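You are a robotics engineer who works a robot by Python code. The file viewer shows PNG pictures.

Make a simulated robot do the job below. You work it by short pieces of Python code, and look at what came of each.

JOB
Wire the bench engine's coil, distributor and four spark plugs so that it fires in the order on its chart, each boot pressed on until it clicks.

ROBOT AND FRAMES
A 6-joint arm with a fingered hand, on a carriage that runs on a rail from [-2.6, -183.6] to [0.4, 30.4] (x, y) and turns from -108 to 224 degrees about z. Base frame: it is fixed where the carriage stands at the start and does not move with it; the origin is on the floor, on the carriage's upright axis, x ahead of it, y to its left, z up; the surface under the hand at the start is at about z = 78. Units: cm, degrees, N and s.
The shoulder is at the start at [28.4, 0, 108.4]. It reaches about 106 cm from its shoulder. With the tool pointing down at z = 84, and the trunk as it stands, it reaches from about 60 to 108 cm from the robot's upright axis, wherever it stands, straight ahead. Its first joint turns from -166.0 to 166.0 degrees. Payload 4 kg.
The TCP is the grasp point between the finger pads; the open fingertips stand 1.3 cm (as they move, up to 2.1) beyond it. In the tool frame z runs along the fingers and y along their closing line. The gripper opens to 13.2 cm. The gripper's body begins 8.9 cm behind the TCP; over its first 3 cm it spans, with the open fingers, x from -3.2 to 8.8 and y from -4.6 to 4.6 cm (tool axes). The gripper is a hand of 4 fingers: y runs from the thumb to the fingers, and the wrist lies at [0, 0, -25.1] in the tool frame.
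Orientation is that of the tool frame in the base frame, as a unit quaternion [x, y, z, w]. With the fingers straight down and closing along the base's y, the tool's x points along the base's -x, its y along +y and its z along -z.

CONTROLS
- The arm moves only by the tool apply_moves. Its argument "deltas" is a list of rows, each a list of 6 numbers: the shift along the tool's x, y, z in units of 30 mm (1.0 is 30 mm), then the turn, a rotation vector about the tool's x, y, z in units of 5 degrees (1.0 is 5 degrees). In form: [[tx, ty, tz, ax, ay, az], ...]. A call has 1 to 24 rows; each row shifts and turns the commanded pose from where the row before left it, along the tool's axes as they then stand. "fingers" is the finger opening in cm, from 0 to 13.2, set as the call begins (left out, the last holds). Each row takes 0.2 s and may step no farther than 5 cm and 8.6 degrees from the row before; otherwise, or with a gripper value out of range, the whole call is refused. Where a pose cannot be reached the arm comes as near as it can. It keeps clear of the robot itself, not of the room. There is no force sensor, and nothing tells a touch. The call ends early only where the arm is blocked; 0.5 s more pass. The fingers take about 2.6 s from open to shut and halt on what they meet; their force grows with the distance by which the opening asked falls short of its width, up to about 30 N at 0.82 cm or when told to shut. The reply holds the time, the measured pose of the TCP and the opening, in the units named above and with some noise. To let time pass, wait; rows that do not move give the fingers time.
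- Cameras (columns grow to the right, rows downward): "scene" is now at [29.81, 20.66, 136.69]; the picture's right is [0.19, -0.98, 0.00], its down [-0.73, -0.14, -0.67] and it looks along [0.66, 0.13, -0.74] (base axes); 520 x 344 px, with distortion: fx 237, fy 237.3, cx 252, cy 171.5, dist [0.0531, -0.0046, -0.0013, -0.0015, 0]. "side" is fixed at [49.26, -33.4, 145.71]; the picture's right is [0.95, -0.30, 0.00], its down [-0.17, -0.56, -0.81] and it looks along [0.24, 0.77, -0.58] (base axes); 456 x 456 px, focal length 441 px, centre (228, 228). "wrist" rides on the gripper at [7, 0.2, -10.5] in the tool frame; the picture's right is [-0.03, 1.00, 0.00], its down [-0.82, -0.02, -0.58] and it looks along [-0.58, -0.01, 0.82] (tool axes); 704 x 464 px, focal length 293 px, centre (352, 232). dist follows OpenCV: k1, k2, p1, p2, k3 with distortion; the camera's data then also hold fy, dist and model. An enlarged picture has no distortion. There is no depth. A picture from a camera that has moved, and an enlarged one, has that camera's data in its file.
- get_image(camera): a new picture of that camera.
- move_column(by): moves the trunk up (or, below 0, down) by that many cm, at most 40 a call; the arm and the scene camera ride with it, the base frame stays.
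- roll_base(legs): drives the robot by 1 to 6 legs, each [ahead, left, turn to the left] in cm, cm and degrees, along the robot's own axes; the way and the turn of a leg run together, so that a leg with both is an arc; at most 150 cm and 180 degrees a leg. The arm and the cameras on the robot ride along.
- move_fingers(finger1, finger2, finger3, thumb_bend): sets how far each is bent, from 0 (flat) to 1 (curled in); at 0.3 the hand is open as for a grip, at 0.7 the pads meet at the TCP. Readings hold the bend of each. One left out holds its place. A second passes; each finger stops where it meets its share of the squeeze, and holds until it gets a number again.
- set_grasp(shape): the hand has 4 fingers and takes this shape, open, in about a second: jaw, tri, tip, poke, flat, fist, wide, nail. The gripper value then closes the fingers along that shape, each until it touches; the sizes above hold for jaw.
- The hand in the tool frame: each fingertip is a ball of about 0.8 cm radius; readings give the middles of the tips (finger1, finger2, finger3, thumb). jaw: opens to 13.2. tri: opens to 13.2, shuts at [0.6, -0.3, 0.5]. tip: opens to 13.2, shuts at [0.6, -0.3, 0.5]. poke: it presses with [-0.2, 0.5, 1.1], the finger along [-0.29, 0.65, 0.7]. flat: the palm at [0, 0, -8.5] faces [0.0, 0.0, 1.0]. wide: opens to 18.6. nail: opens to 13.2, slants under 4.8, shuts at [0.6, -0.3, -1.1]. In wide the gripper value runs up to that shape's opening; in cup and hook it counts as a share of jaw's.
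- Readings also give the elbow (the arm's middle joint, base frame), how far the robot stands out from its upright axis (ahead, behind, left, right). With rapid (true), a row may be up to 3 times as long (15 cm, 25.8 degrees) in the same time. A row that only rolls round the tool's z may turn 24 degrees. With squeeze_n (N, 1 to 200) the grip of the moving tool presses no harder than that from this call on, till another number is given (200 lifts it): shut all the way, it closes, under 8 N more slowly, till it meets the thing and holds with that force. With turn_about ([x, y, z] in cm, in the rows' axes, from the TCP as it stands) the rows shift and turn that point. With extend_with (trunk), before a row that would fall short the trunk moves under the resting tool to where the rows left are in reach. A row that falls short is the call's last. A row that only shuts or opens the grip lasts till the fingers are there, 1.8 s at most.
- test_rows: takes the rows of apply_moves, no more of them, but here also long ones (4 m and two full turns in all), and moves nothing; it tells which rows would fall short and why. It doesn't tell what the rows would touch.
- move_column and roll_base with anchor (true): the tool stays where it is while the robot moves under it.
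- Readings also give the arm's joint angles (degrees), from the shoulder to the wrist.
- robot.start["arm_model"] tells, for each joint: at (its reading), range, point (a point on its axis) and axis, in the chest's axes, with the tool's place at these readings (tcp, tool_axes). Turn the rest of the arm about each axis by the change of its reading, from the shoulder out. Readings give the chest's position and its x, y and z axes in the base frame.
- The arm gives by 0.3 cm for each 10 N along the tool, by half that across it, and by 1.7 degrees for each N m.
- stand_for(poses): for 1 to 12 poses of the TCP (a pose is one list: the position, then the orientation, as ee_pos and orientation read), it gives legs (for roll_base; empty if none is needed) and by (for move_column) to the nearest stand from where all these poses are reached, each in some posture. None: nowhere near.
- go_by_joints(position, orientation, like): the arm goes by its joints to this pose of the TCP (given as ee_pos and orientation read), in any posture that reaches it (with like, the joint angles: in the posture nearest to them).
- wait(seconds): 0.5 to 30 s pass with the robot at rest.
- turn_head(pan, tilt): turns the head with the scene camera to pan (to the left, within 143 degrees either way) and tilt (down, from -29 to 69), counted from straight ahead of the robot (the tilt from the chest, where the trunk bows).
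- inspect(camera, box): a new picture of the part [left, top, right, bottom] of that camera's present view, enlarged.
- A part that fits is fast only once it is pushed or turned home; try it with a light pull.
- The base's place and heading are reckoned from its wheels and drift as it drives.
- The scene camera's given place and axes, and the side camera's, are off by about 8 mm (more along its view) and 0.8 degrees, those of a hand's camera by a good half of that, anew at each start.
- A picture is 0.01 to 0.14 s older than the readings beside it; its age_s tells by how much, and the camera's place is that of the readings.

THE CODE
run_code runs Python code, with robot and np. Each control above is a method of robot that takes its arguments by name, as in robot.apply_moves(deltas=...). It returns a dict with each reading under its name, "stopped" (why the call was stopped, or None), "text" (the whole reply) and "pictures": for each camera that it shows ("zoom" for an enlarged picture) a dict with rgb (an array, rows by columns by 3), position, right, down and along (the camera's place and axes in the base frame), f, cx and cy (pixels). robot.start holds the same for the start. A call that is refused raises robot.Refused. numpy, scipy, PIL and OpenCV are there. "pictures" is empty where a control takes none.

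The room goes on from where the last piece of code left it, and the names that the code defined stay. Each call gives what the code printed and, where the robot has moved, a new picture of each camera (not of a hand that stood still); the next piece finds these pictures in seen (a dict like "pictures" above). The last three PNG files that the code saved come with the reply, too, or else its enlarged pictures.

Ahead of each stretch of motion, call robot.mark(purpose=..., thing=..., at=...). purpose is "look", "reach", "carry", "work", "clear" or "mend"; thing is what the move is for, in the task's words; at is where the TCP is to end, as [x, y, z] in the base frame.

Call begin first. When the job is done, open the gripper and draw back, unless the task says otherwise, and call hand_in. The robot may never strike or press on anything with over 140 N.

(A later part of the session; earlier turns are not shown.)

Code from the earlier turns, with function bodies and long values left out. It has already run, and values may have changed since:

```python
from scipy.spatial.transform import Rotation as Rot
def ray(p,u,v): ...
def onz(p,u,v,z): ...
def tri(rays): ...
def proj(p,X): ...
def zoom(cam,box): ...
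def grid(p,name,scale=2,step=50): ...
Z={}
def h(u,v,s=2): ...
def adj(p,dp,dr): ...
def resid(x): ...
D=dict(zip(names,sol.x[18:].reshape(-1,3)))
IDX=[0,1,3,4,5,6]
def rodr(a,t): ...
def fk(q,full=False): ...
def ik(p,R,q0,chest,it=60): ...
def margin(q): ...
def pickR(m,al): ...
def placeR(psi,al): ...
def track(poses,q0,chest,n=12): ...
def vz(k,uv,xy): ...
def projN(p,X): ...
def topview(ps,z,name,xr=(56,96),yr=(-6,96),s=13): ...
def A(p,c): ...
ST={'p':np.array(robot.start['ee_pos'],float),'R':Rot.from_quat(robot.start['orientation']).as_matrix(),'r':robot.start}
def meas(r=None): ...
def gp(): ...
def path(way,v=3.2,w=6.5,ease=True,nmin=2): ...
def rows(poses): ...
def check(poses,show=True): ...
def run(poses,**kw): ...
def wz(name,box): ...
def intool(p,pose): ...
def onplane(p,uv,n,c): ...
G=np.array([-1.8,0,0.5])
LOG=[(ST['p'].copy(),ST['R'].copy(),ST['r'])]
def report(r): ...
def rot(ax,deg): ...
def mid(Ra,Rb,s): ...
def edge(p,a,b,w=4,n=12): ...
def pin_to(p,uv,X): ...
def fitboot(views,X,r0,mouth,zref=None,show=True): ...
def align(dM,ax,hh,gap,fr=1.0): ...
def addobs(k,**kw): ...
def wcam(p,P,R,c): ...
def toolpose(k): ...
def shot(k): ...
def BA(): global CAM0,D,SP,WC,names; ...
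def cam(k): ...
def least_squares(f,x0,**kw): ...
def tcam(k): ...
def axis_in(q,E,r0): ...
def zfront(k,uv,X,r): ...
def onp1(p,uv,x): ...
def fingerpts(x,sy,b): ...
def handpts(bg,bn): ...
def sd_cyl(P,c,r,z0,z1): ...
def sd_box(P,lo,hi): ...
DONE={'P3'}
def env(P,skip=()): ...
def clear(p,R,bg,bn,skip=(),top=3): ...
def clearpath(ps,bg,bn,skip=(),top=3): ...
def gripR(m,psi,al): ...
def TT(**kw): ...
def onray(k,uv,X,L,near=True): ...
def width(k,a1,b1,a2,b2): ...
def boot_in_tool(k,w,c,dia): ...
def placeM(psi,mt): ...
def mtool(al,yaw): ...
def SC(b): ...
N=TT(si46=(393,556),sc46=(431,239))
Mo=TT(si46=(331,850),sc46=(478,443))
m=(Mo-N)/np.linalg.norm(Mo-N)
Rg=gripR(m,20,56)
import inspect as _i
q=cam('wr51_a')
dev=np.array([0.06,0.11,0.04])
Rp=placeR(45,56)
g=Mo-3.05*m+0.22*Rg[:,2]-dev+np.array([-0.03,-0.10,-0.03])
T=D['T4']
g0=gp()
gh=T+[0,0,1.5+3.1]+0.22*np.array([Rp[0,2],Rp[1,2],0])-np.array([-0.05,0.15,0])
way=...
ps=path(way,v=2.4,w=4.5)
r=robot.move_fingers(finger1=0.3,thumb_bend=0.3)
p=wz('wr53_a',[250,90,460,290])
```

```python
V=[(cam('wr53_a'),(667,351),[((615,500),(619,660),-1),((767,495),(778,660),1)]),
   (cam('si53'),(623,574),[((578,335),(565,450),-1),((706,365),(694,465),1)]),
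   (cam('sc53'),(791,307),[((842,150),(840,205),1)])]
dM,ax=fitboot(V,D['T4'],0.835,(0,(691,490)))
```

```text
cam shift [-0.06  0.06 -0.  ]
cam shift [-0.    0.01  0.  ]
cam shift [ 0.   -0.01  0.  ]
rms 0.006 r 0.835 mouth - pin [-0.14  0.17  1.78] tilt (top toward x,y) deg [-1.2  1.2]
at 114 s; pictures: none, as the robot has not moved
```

```python
g,R=align(dM,ax,3.1,0.35)
print(clear(g-R@G+[0,0,-2.0],R,0.7,0.36,skip=('T4',),top=4))
robot.mark(purpose='carry',thing='short boot of lead 4',at=list(g-R@G))
r=run(path([(g,R)],v=1.0))
p=wz('wr54_a',[280,130,430,280]); grid(p,'a.png')
Z['si54']=zoom('side',[305,200,355,250]); grid(Z['si54'],'b.png')
Z['sc54']=zoom('scene',[238,72,288,108]); grid(Z['sc54'],'c.png')
```

```text
[(0.94, 'free', 'T2'), (1.0, 'free', 'cap'), (1.35, 'free', 'T1'), (1.67, 'grip', 'TC')]
t 114.7 stopped None grip pt [91.94 28.15 96.64] dev [-0.21  0.18  0.17] rot dev [ 0.18 -0.21 -0.37] w 11.11 bend [0.37, 0.69, 0.7, 0.36] q [-18.3, 22.8, 0.0, 104.0, 36.6, 27.1, -145.0] chest [31.17, -0.04, 98.69]
at 115 s; pictures: scene, wrist, side, a.png, b.png, c.png
```

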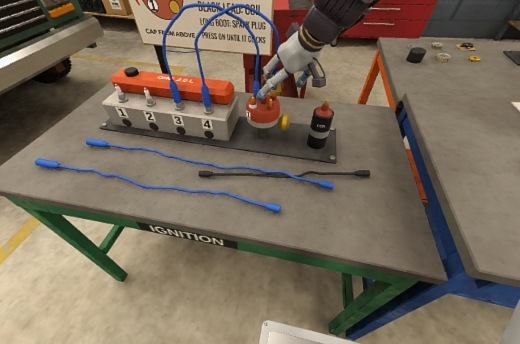

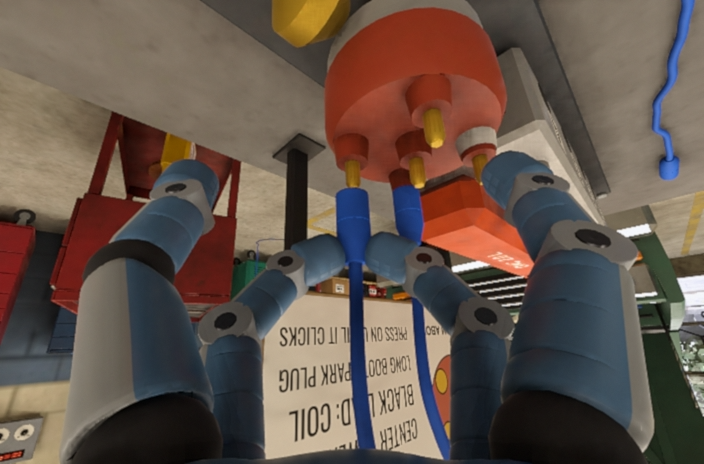

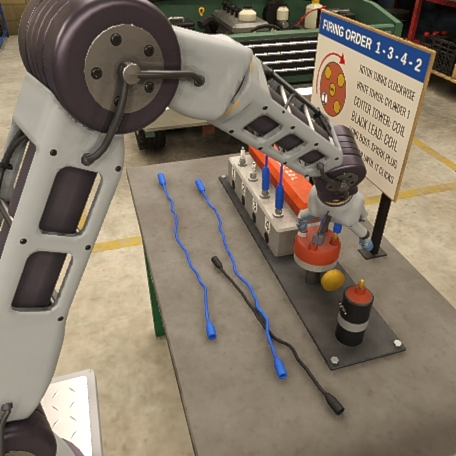

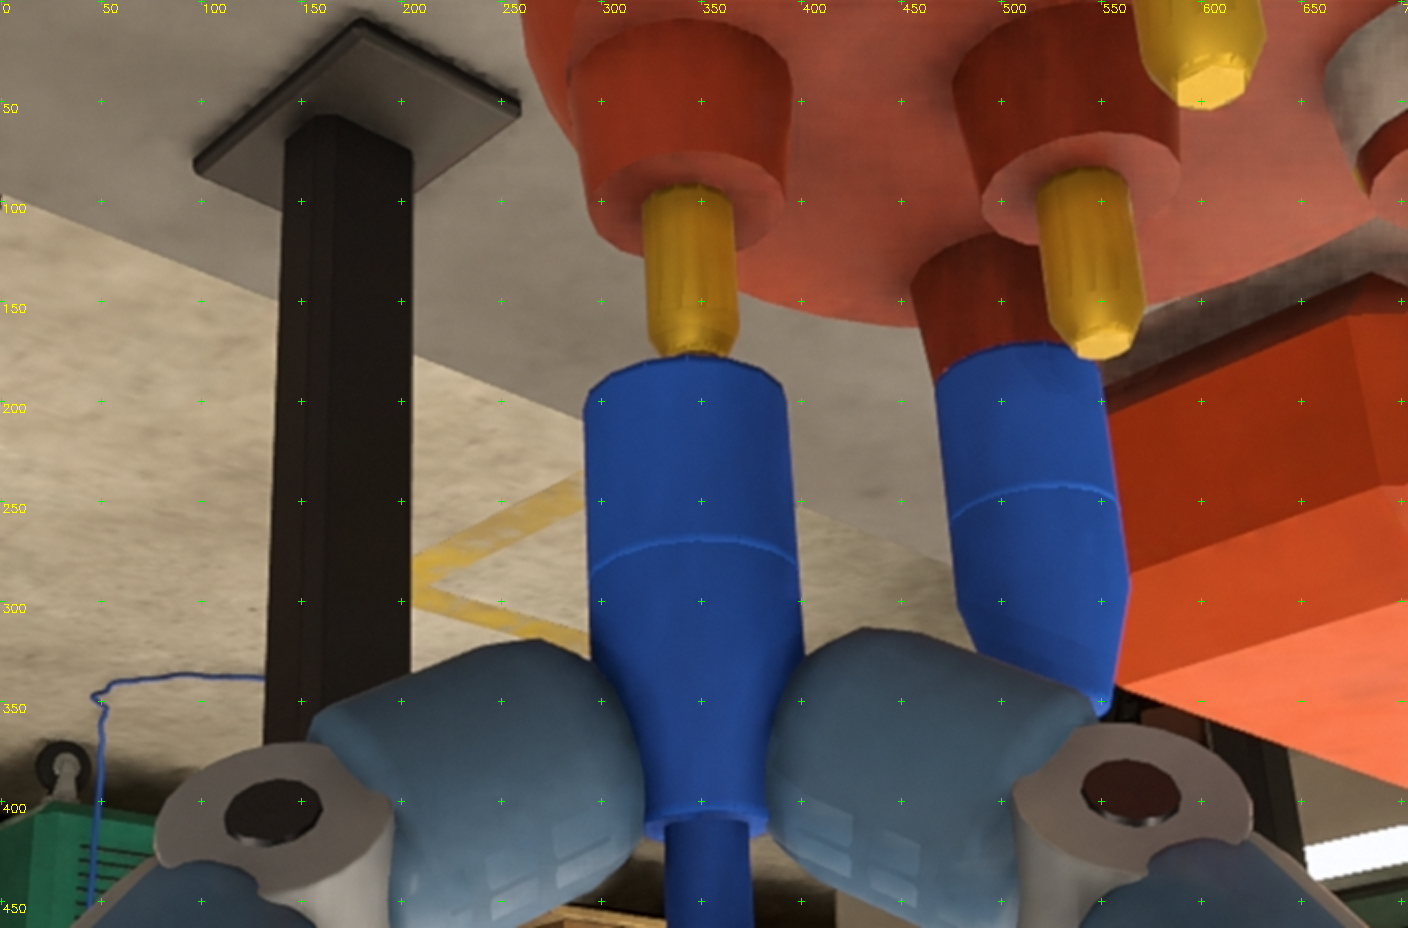

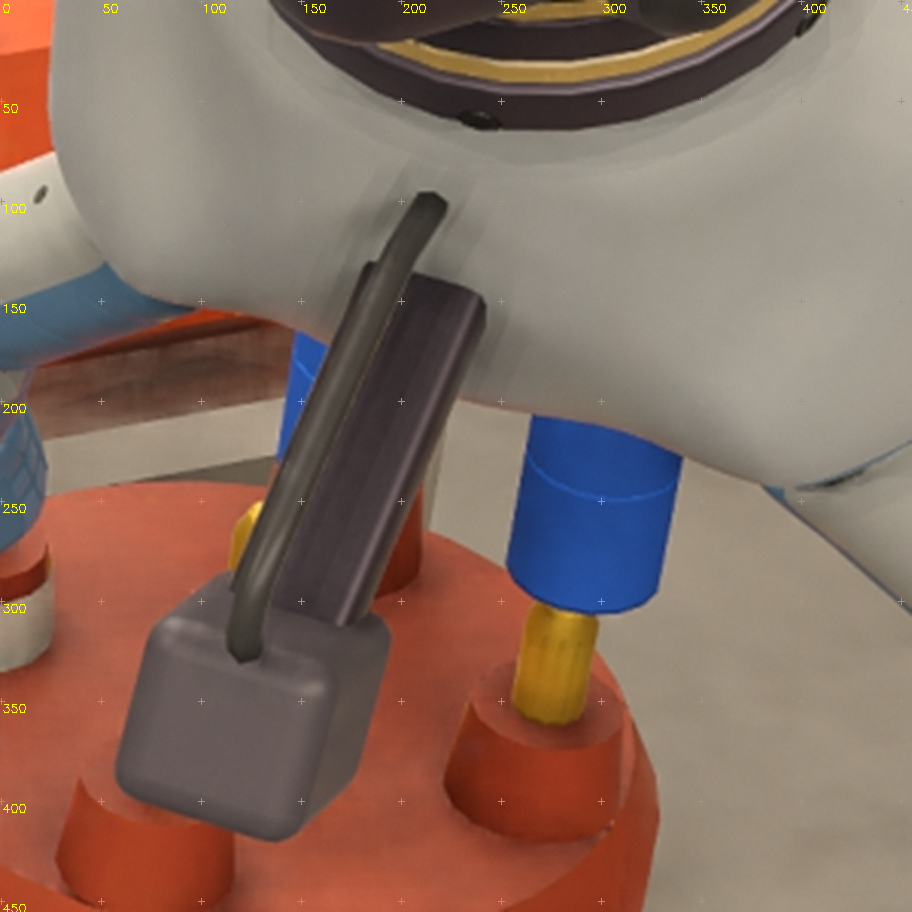

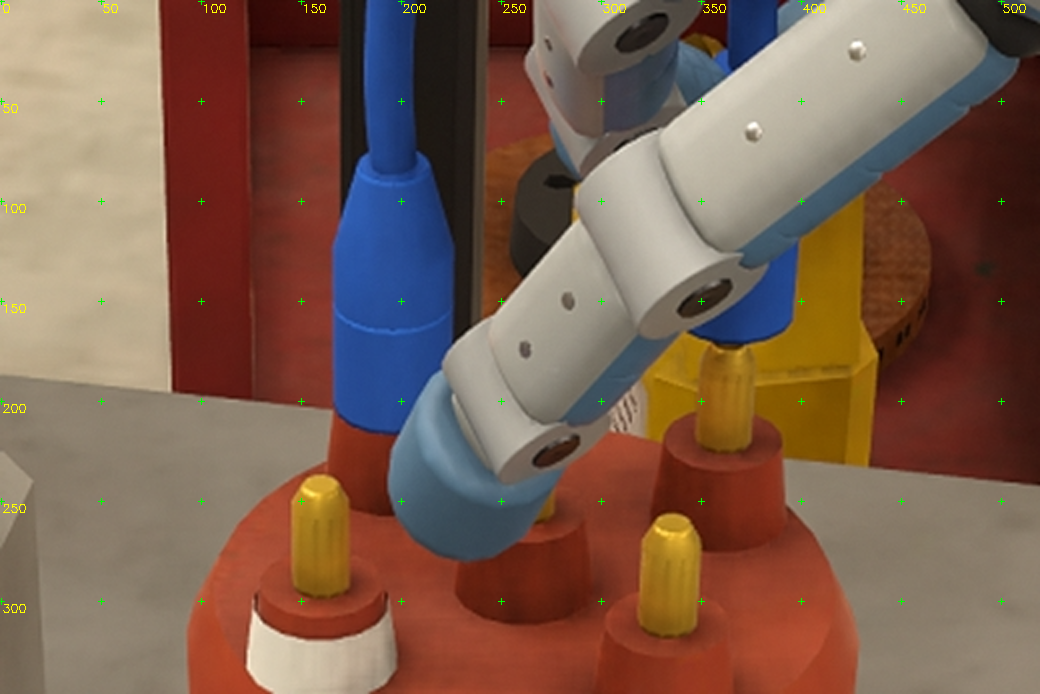

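```python
def pinpx(q,X,eL,eR):
    """pin-top px (2x): projected, shifted sideways so that the pin's axis agrees with its two edges"""
    L=edge(q,*eL,n=8); Rr=edge(q,*eR,n=8); mid_=(L.mean(0)+Rr.mean(0))/2
    uv,_=projN(q,np.array([X,X-[0,0,1.5]])); t=uv[1]-uv[0]; t/=np.linalg.norm(t); nn=np.array([-t[1],t[0]])
    s=(mid_-uv[0])@nn; o=uv[0]+s*nn; return tuple((o+.5)*2-.5)
X=D['T4']
V=[(cam('wr54_a'),pinpx(cam('wr54_a'),X,((643,215),(647,315)),((733,215),(739,315))),[((585,415),(590,630),-1),((787,405),(802,630),1)]),
   (cam('si54'),pinpx(cam('si54'),X,((522,635),(514,695)),((596,640),(588,700))),[((527,440),(509,555),-1),((680,470),(661,580),1)]),
   (cam('sc54'),pinpx(cam('sc54'),X,((699,375),(697,435)),((754,375),(752,435))),[((798,255),(795,310),1)])]
print([np.round(v[1]) for v in V])
dM,ax=fitboot(V,X,0.835,(0,(686,403)))
```

```text
[array([696., 369.]), array([566., 597.]), array([728., 340.])]
cam shift [-0.06  0.06 -0.  ]
cam shift [-0.01  0.01  0.  ]
cam shift [ 0.   -0.01  0.  ]
rms 0.008 r 0.837 mouth - pin [ 0.14 -0.01  0.27] tilt (top toward x,y) deg [-0.6 -1. ]
at 115 s; pictures: none, as the robot has not moved
```

```python
g0=gp(); R=ST['R']
g1=g0+[-0.14,0.01,-0.05]
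robot.mark(purpose='work',thing='short boot of lead 4',at=list(g1+[0,0,-3.05]-R@G))
r=run(path([(g1,R),(g1+[0,0,-0.9],R)],v=0.35,ease=False))
dv=(meas()[0]+meas()[1]@G)-gp(); print(dv)
if dv[2]<0.42:
    r=run(path([(g1+[0,0,-3.05],R)],v=0.5,ease=False))
p=wz('wr55_a',[280,130,430,280]); grid(p,'a.png')
Z['si55']=zoom('side',[305,200,355,250]); grid(Z['si55'],'b.png')
Z['sc55']=zoom('scene',[238,72,288,108]); grid(Z['sc55'],'c.png')
```

```text
t 115.6 stopped None grip pt [92.02 28.07 95.76] dev [0.01 0.09 0.24] rot dev [ 0.31 -0.32 -0.21] w 11.11 bend [0.37, 0.69, 0.7, 0.36] q [-18.3, 23.4, 0.0, 104.7, 38.3, 26.1, -146.9] chest [31.17, -0.04, 98.7]
[0.01 0.08 0.26]
t 117.0 stopped None grip pt [92.05 28.21 94.43] dev [0.05 0.23 1.03] rot dev [ 0.56 -1.11 -0.36] w 13.45 bend [0.31, 0.69, 0.7, 0.32] q [-18.3, 24.3, 0.0, 106.0, 43.1, 23.8, -152.0] chest [31.11, 0.06, 98.64]
at 117 s; pictures: scene, wrist, side, a.png, b.png, c.png
```

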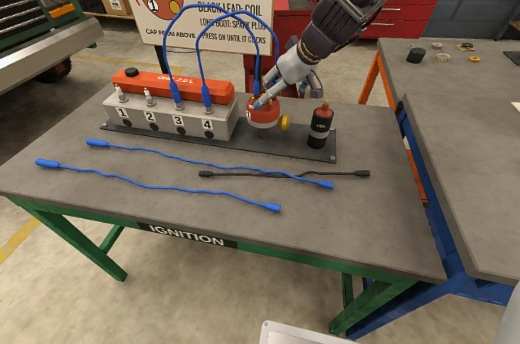

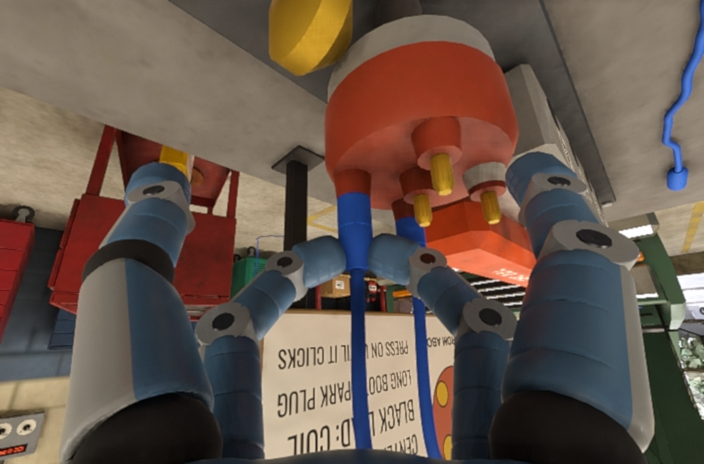

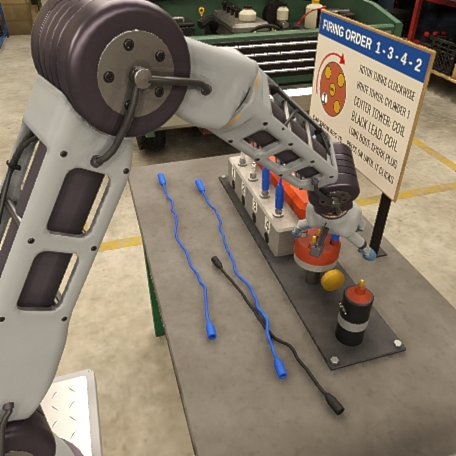

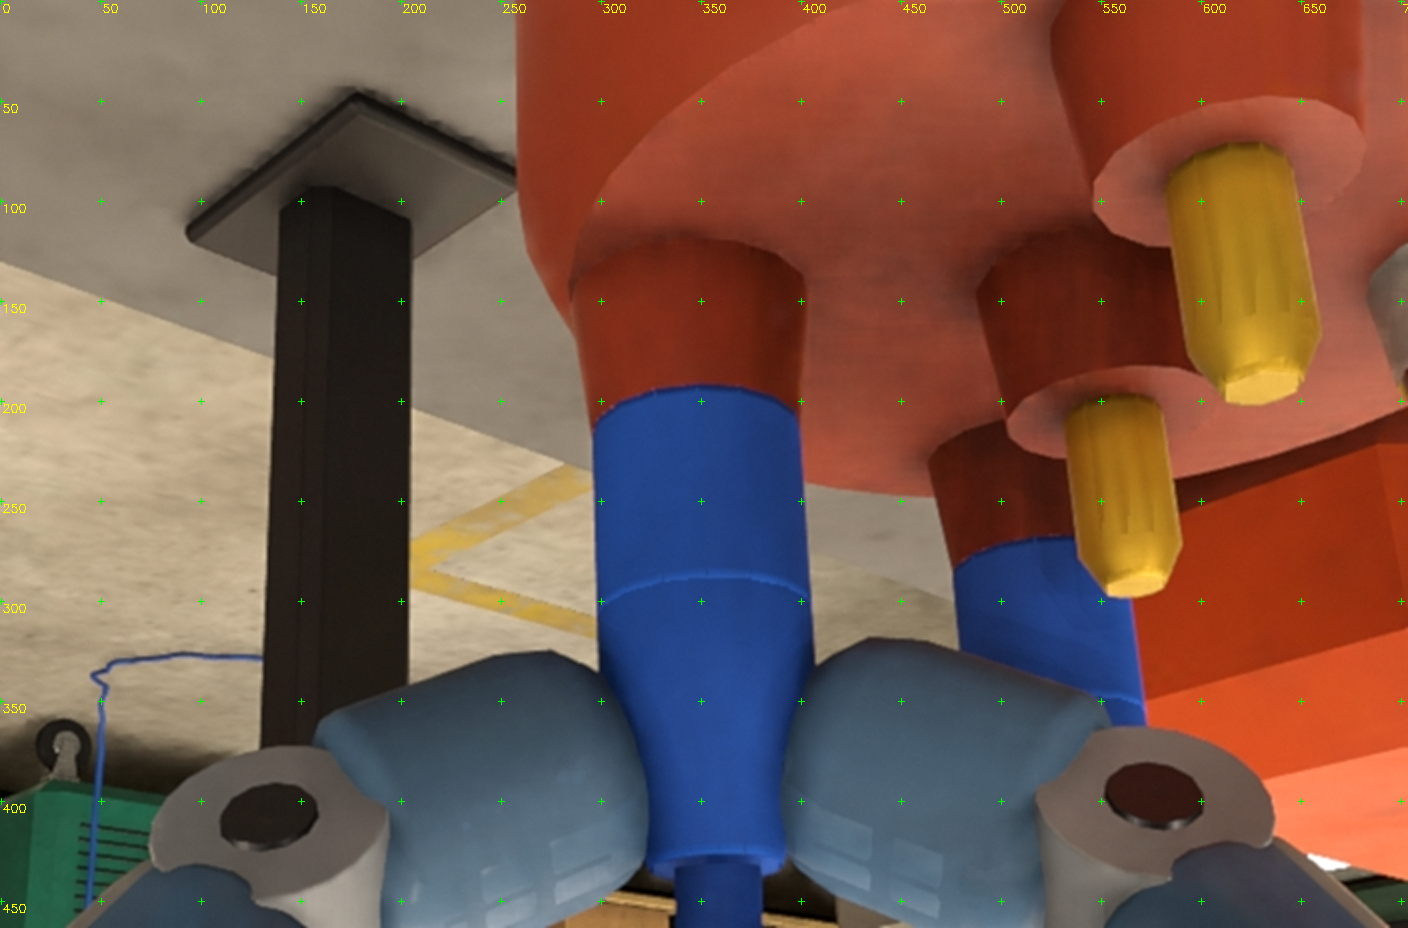

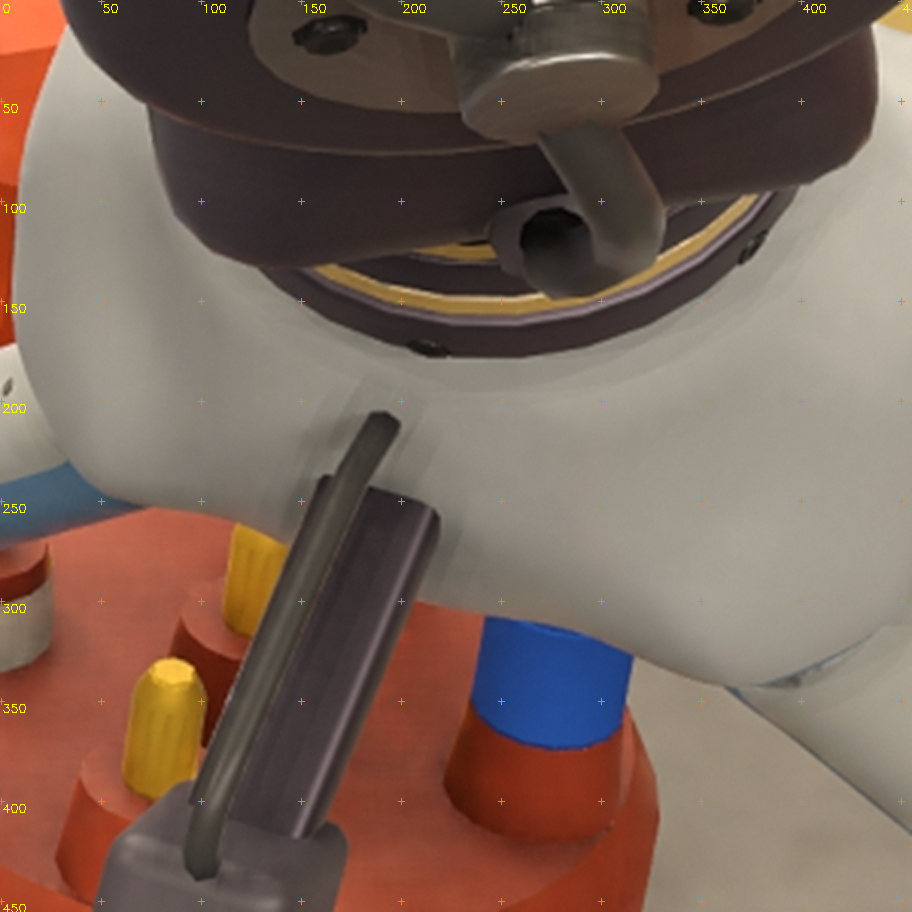

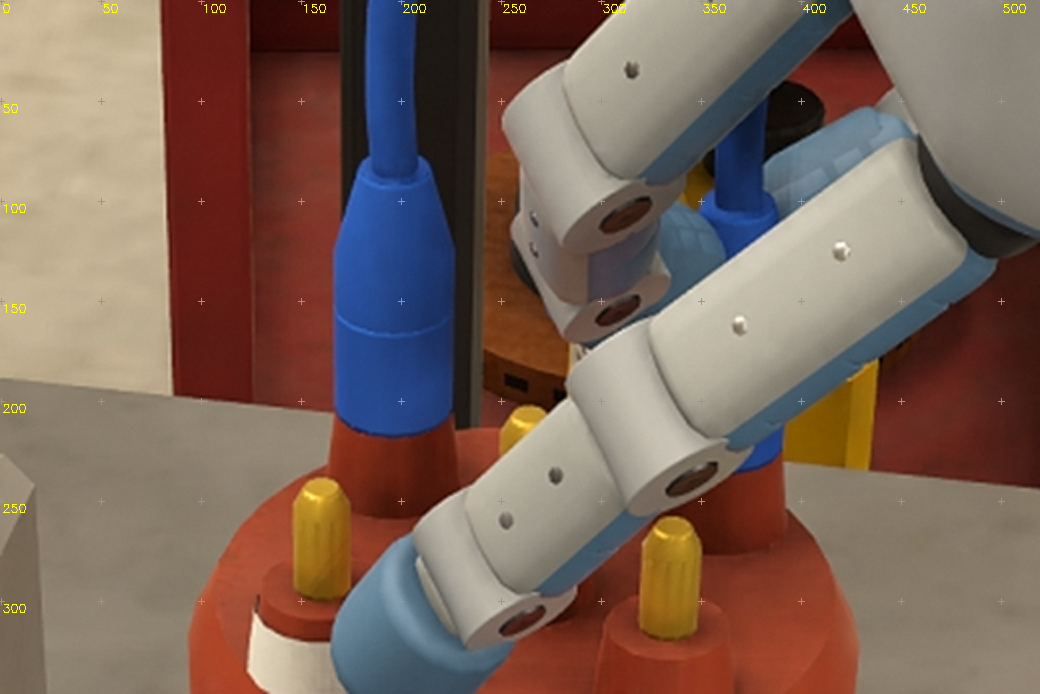

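```python
g0=gp(); R=ST['R']
robot.mark(purpose='work',thing='short boot of lead 4',at=list(g0+[0,0,1.6]-R@G))
r=run(path([(g0+[0,0,1.6],R)],v=0.55,ease=False))
p=wz('wr56_a',[280,130,430,280]); grid(p,'a.png')
topview([SC(b) for b in ([20,110,220,240],[190,130,390,250])],78.8,'top.png')
```

```text
t 118.1 stopped None grip pt [91.9  28.14 94.78] dev [-0.11  0.16 -0.18] rot dev [-0.03 -0.07 -0.27] w 13.61 bend [0.3, 0.7, 0.69, 0.32] q [-18.6, 23.9, 0.0, 105.2, 39.0, 25.3, -147.6] chest [31.15, -0.04, 98.57]
at 118 s; pictures: scene, wrist, side, a.png, top.png
```

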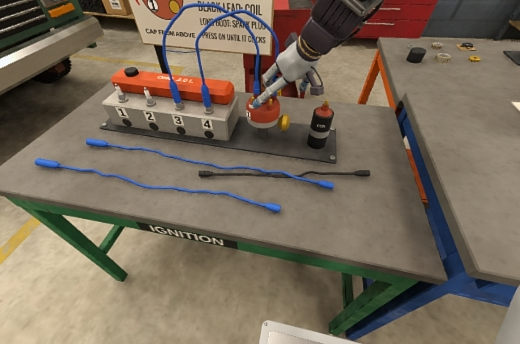

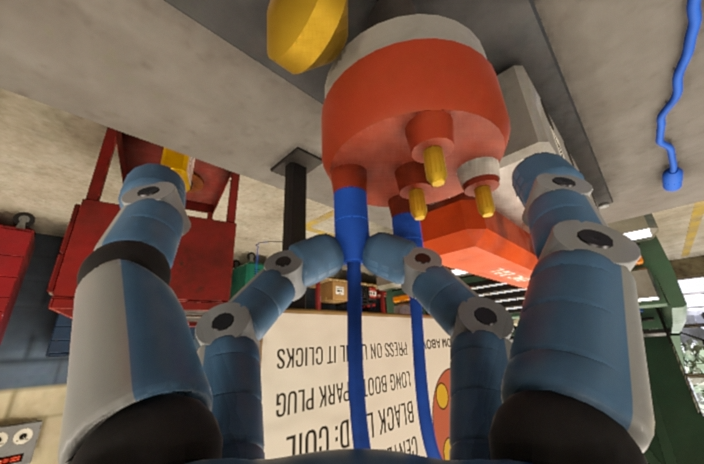

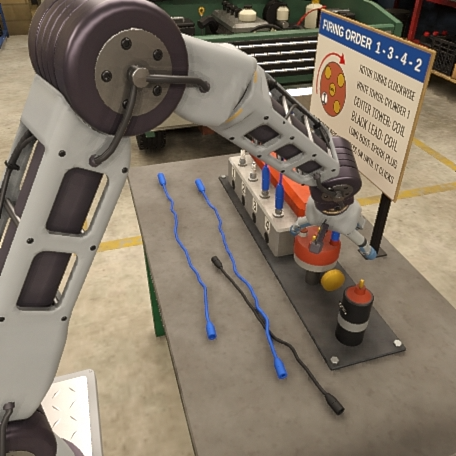

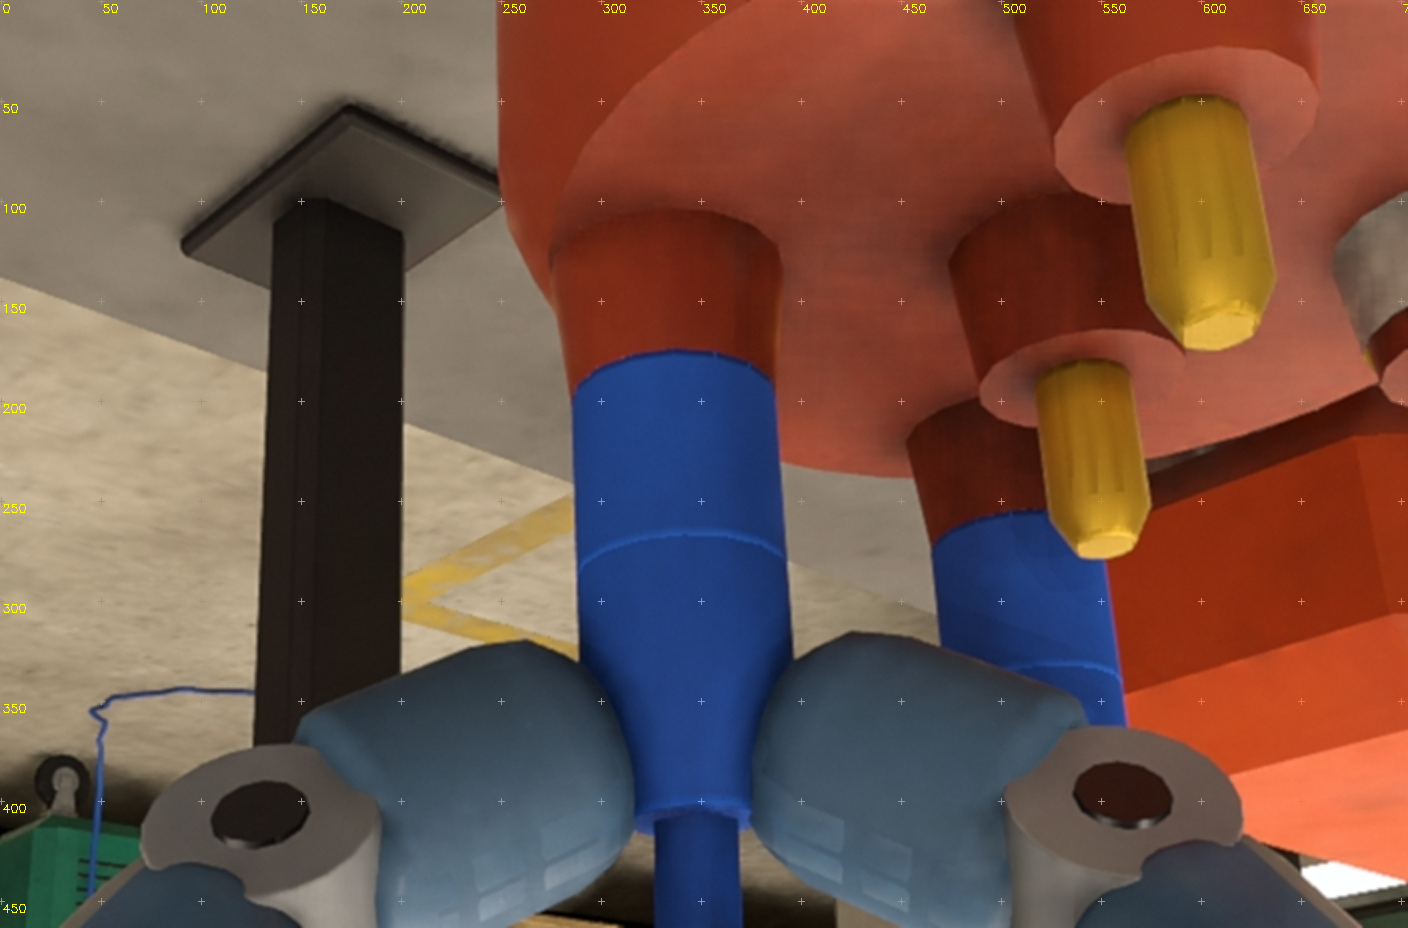

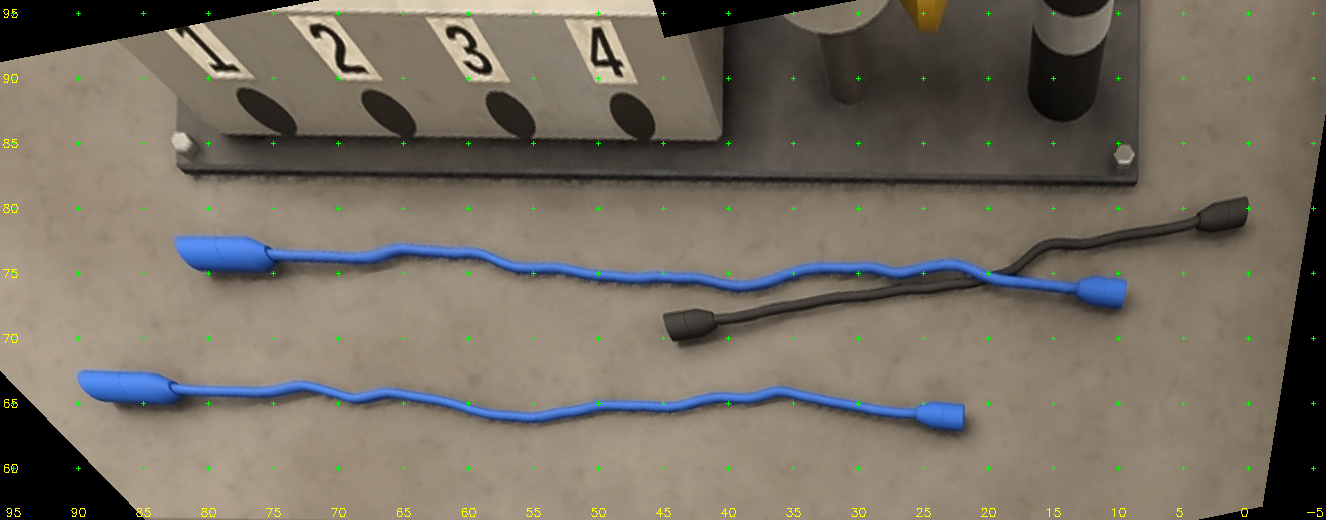

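```python
DONE.add('T4')
Z['si57']=zoom('side',[150,160,220,230]); grid(Z['si57'],'a.png')
Z['sc57']=zoom('scene',[75,128,125,160]); grid(Z['sc57'],'b.png')
Z['sc57b']=zoom('scene',[190,160,230,188]); grid(Z['sc57b'],'c.png')
```

```text
at 118 s; pictures: a.png, b.png, c.png
```

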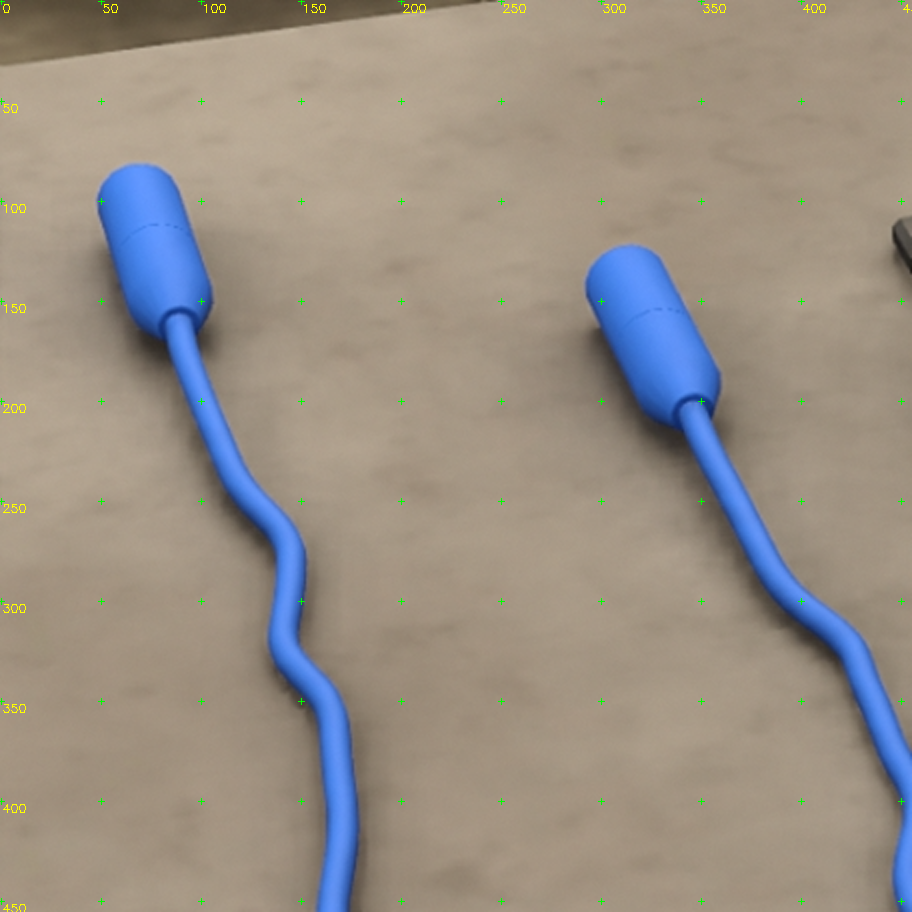

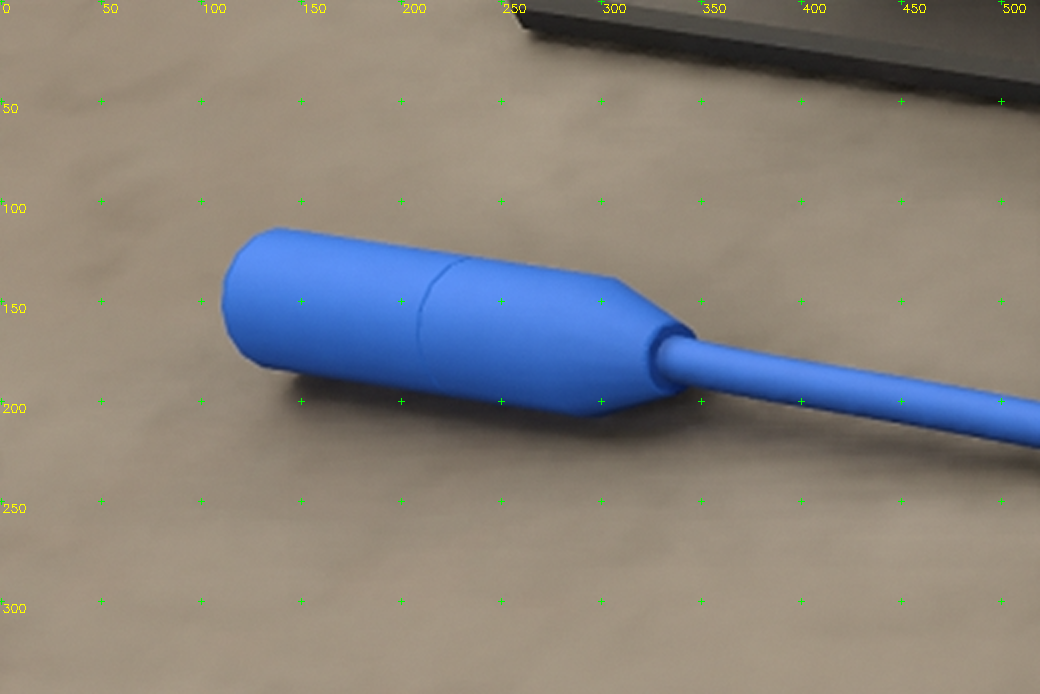

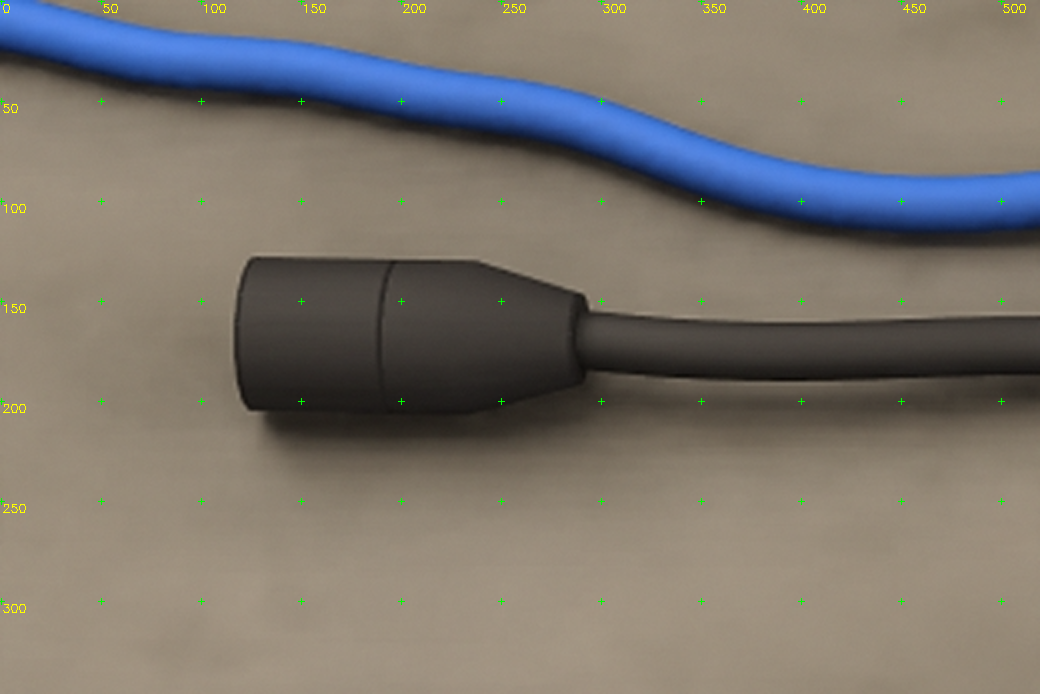

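```python
N=TT(sc57=(674,360),si57=(694,413)); Mo=TT(sc57=(272,297),si57=(626,285))
print(onz(cam('sc57'),*h(674,360),79.0),onz(cam('sc57'),*h(272,297),79.0),onz(cam('si57'),*h(694,413),79.0),onz(cam('si57'),*h(626,285),79.0))
m=Mo-N; m[2]=0; print(np.linalg.norm(m)); m/=np.linalg.norm(m); print(m)
ch=np.array(ST['r']['chest position'])
for al in (40,45,50):
    Rk=pickR(m,al); gk=Mo-4.35*m; gk[2]=78.95
    for q0 in ([-60,40,80,0,30,0],[-50,40,80,30,30,-60],[-50,40,80,-30,-30,0]):
        q,e=ik(gk-Rk@G,Rk,np.array(q0,float),ch); print('pick',al,q.round(0),round(e,2))
    for psi in (10,20,30,40):
        Rp=placeR(psi,al); g=D['P1']+[0,0,5.8]
        q,e=ik(g-Rp@G,Rp,np.array([-55,45,60,-30,30,-60.]),ch); print('   place',psi,q.round(0),round(e,2))
print([ (l[2]['t'],l[2]['joint angles']) for l in LOG[::6]])
```

```text
[76.24 74.86 78.97] [0.02, 0.02]
[76.32 81.22 78.88] [0.06, 0.06]
[76.19 74.8  79.  ] [76.28 81.15 79.  ] [76.24 74.84 79.  ] [76.23 80.89 79.  ]
6.353336382666219
[0.01 1.   0.  ]
pick 40 [-54.  67.  48.  38.  37.  30.] 0.0
pick 40 [-54.  67.  48.  38.  37.  30.] 0.0
pick 40 [-54.  67.  48.  38.  37.  30.] 0.0
   place 10 [-63.  66.  28. -45.  59. -23.] 0.0
   place 20 [-61.  58.  45. -45.  45. -25.] 0.0
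   place 30 [-58.  54.  54. -42.  33. -34.] 0.0
   place 40 [-56.  51.  59. -31.  24. -51.] 0.0
pick 45 [-53.  65.  54.  50.  33.  17.] 0.0
pick 45 [-53.  65.  54.  50.  33.  17.] 0.0
pick 45 [ -53.   65.   54. -130.  -33.  197.] 0.0
   place 10 [-62.  82.  -7. -34.  76. -39.] 0.39
   place 20 [-60.  61.  37. -36.  51. -35.] 0.0
   place 30 [-58.  56.  47. -31.  40. -45.] 0.0
   place 40 [-56.  53.  53. -21.  32. -61.] 0.0
pick 50 [-52.  64.  59.  65.  30.   3.] 0.0
pick 50 [-52.  64.  59.  65.  30.   3.] 0.0
pick 50 [ -52.   64.   59. -115.  -30.  183.] 0.0
   place 10 [-61.  64.  29. -33.  64. -31.] 1.71
   place 20 [-59.  66.  24. -28.  60. -43.] 0.0
   place 30 [-57.  59.  38. -23.  49. -53.] 0.0
   place 40 [-55.  56.  44. -15.  42. -67.] 0.0
[(4.1, [-37.3, 51.7, 0.0, 88.6, 77.2, 36.1, -28.4]), (16.8, [-53.2, 49.4, 0.0, 83.3, -72.1, 32.1, 11.4]), (22.1, [-52.6, 49.1, 0.0, 81.8, -68.6, 32.2, 7.0]), (28.9, [-52.6, 49.2, 0.0, 82.0, -70.6, 32.1, 9.1]), (38.7, [-29.5, 29.5, 0.0, 113.3, -17.5, 29.5, -96.2]), (48.6, [-23.5, 25.1, 0.0, 106.1, 46.1, 17.3, -152.2]), (59.3, [-56.7, 55.2, 0.0, 67.4, -19.8, 103.5, -111.8]), (71.6, [-32.5, 20.8, 0.0, 108.7, -55.7, 22.4, -8.9]), (88.3, [-51.0, 34.6, 0.0, 94.4, -60.6, 37.1, 0.0]), (95.8, [-50.8, 33.3, 0.0, 92.7, -56.2, 38.8, -5.5]), (106.6, [-38.8, 18.6, 0.0, 126.9, -29.3, 28.5, -49.0]), (115.6, [-18.3, 23.4, 0.0, 104.7, 38.3, 26.1, -146.9])]
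at 118 s; pictures: none, as the robot has not moved
```

```python
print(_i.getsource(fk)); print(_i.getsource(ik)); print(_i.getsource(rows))
al=42; Rk=pickR(m,al); gk=N+(6.2-4.35)*m; gk[2]=78.95; print(gk)
def maxx(ps,bg=.61,bn=.61):
    S=np.vstack(list(handpts(bg,bn).values())); o=[]
    for p,R in ps:
        P=p+S[:,:3]@R.T; i=np.argmax(P[:,0]+S[:,3]); o.append((round(P[i,0]+S[i,3],1),round(P[i,1]),round(P[i,2])))
    return o
R0=ST['R']; g0=gp(); d=np.array([R0[0,2],R0[1,2],0]); d/=np.linalg.norm(d)
g1=g0-3.0*d+[0,0,3.2]; g2=g0+[-9,-3.5,6]
pre=gk+[0,0,4.0]-1.0*m
ch=np.array(ST['r']['chest position']); q=np.array(ST['r']['joint angles'])[IDX]
q2,_=ik(g2-R0@G,R0,q,ch); q3,_=ik(pre-Rk@G,Rk,np.array([-54,65,50,43,35,25.]),ch); print(q2.round(),q3.round())
for s in np.linspace(0,1,6):
    p_,R_=fk(q2+(q3-q2)*s,ch)[:2]; print(round(s,1),(p_+R_@G).round(1),R_[:,2].round(2),R_[:,0].round(2))
```

```text
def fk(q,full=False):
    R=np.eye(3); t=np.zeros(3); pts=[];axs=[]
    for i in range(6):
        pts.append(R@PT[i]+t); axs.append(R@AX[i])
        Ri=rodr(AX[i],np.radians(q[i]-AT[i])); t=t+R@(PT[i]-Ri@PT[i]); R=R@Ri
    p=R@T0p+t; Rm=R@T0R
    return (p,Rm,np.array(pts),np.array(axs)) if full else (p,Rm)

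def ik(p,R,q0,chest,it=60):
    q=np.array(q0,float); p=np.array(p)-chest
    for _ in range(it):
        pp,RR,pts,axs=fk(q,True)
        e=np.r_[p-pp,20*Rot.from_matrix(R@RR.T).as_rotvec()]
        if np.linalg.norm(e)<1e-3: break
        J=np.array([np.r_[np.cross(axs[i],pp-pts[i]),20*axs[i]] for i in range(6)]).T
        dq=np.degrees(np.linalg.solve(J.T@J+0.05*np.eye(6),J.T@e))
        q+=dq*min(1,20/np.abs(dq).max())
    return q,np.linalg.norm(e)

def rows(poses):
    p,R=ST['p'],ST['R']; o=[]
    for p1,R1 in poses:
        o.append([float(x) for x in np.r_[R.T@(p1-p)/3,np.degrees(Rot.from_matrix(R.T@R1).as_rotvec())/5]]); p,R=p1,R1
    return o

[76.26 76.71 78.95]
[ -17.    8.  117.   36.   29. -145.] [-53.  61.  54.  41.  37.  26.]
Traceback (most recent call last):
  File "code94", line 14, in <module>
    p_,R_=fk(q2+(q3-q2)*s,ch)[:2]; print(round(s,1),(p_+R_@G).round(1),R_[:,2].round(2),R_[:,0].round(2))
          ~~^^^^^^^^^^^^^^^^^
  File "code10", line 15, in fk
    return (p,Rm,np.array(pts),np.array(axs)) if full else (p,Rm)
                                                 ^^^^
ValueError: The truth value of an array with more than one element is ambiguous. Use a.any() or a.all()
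at 118 s; pictures: none, as the robot has not moved
```

```python
for s in np.linspace(0,1,6):
    p_,R_=fk(q2+(q3-q2)*s); p_=p_+ch; print(round(s,1),(p_+R_@G).round(1),R_[:,2].round(2),R_[:,0].round(2))
Rj=lambda s: fk(q2+(q3-q2)*s)[1]
way=[(g1,R0),(g2,Rj(0.08)),(np.array([76.5,38,99.]),Rj(.33)),(np.array([74.5,55,95.]),Rj(.62)),(np.array([75.5,69,88.5]),Rj(.88)),(pre,Rk)]
ps=path(way,v=3.6,w=7.5); check(ps); print(clearpath(ps[:6],0.61,0.3,top=4)); print(clearpath(ps[6:],0.61,0.55,top=4)); print(maxx(ps))
```

```text
0.0 [ 83.   24.5 101. ] [ 0.38  0.41 -0.83] [-0.6  -0.57 -0.56]
0.2 [87.6 33.9 99.8] [ 0.33  0.48 -0.81] [-0.87 -0.18 -0.45]
0.4 [89.4 44.3 97.1] [ 0.26  0.54 -0.8 ] [-0.96  0.22 -0.16]
0.6 [88.1 55.2 93.1] [ 0.19  0.6  -0.78] [-0.82  0.53  0.21]
0.8 [83.7 65.9 88.3] [ 0.1   0.64 -0.76] [-0.47  0.71  0.53]
1.0 [76.2 75.7 82.9] [ 0.01  0.67 -0.74] [0.01 0.74 0.67]
n 24 end q [-53.  61.  54.  41.  37.  26.] err 0.0 max dq 10.3 margin 24.0 min|J5| 24.0
[((0.52, 0), ('grip', 'T4')), ((0.73, 0), ('grip', 'T4c')), ((2.27, 0), ('grip', 'TC')), ((2.34, 0), ('free', 'T2'))]
[((2.67, 17), ('grip', 'block')), ((2.8, 17), ('free', 'block')), ((4.07, 17), ('grip', 'table')), ((4.6, 17), ('free', 'P1'))]
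[(np.float64(94.6), 24, 97), (np.float64(93.5), 23, 99), (np.float64(90.5), 22, 101), (np.float64(86.7), 21, 102), (np.float64(84.3), 21, 102), (np.float64(82.3), 23, 101), (np.float64(80.6), 26, 100), (np.float64(79.1), 31, 99), (np.float64(77.9), 35, 98), (np.float64(77.1), 38, 97), (np.float64(76.8), 44, 100), (np.float64(76.8), 47, 101), (np.float64(76.9), 50, 100), (np.float64(77.0), 53, 100), (np.float64(77.3), 54, 102), (np.float64(77.9), 56, 101), (np.float64(78.6), 59, 99), (np.float64(79.3), 61, 98), (np.float64(79.9), 63, 96), (np.float64(80.5), 65, 94), (np.float64(81.0), 68, 92), (np.float64(81.5), 70, 90), (np.float64(81.9), 72, 88), (np.float64(82.1), 75, 89)]
at 118 s; pictures: none, as the robot has not moved
```

```python
robot.mark(purpose='clear',thing='short boot of lead 4',at=list(g1-R0@G))
r=robot.move_fingers(finger2=0.6,finger3=0.6); report(r)
robot.mark(purpose='reach',thing='long boot of lead 1',at=list(pre-Rk@G))
r=run(ps,fingers=3.0)
p=wz('wr58_a',[200,80,500,340]); grid(p,'a.png')
```

```text
t 119.2 stopped None grip pt [91.86 28.32 95.09] dev [-0.15  0.34  0.12] rot dev [ 0.16 -0.26 -0.22] w 13.6 bend [0.3, 0.6, 0.6, 0.32] q [-18.5, 23.7, 0.0, 105.3, 39.2, 25.3, -147.8] chest [31.13, -0.05, 98.59]
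t 124.6 stopped None grip pt [76.41 75.9  82.98] dev [0.16 0.18 0.03] rot dev [ 0.28 -0.35 -0.16] w 2.89 bend [0.61, 0.61, 0.61, 0.61] q [-53.3, 61.3, 0.0, 53.7, 41.7, 36.1, 25.9] chest [31.14, -0.05, 98.59]
at 125 s; pictures: scene, wrist, side, a.png
```

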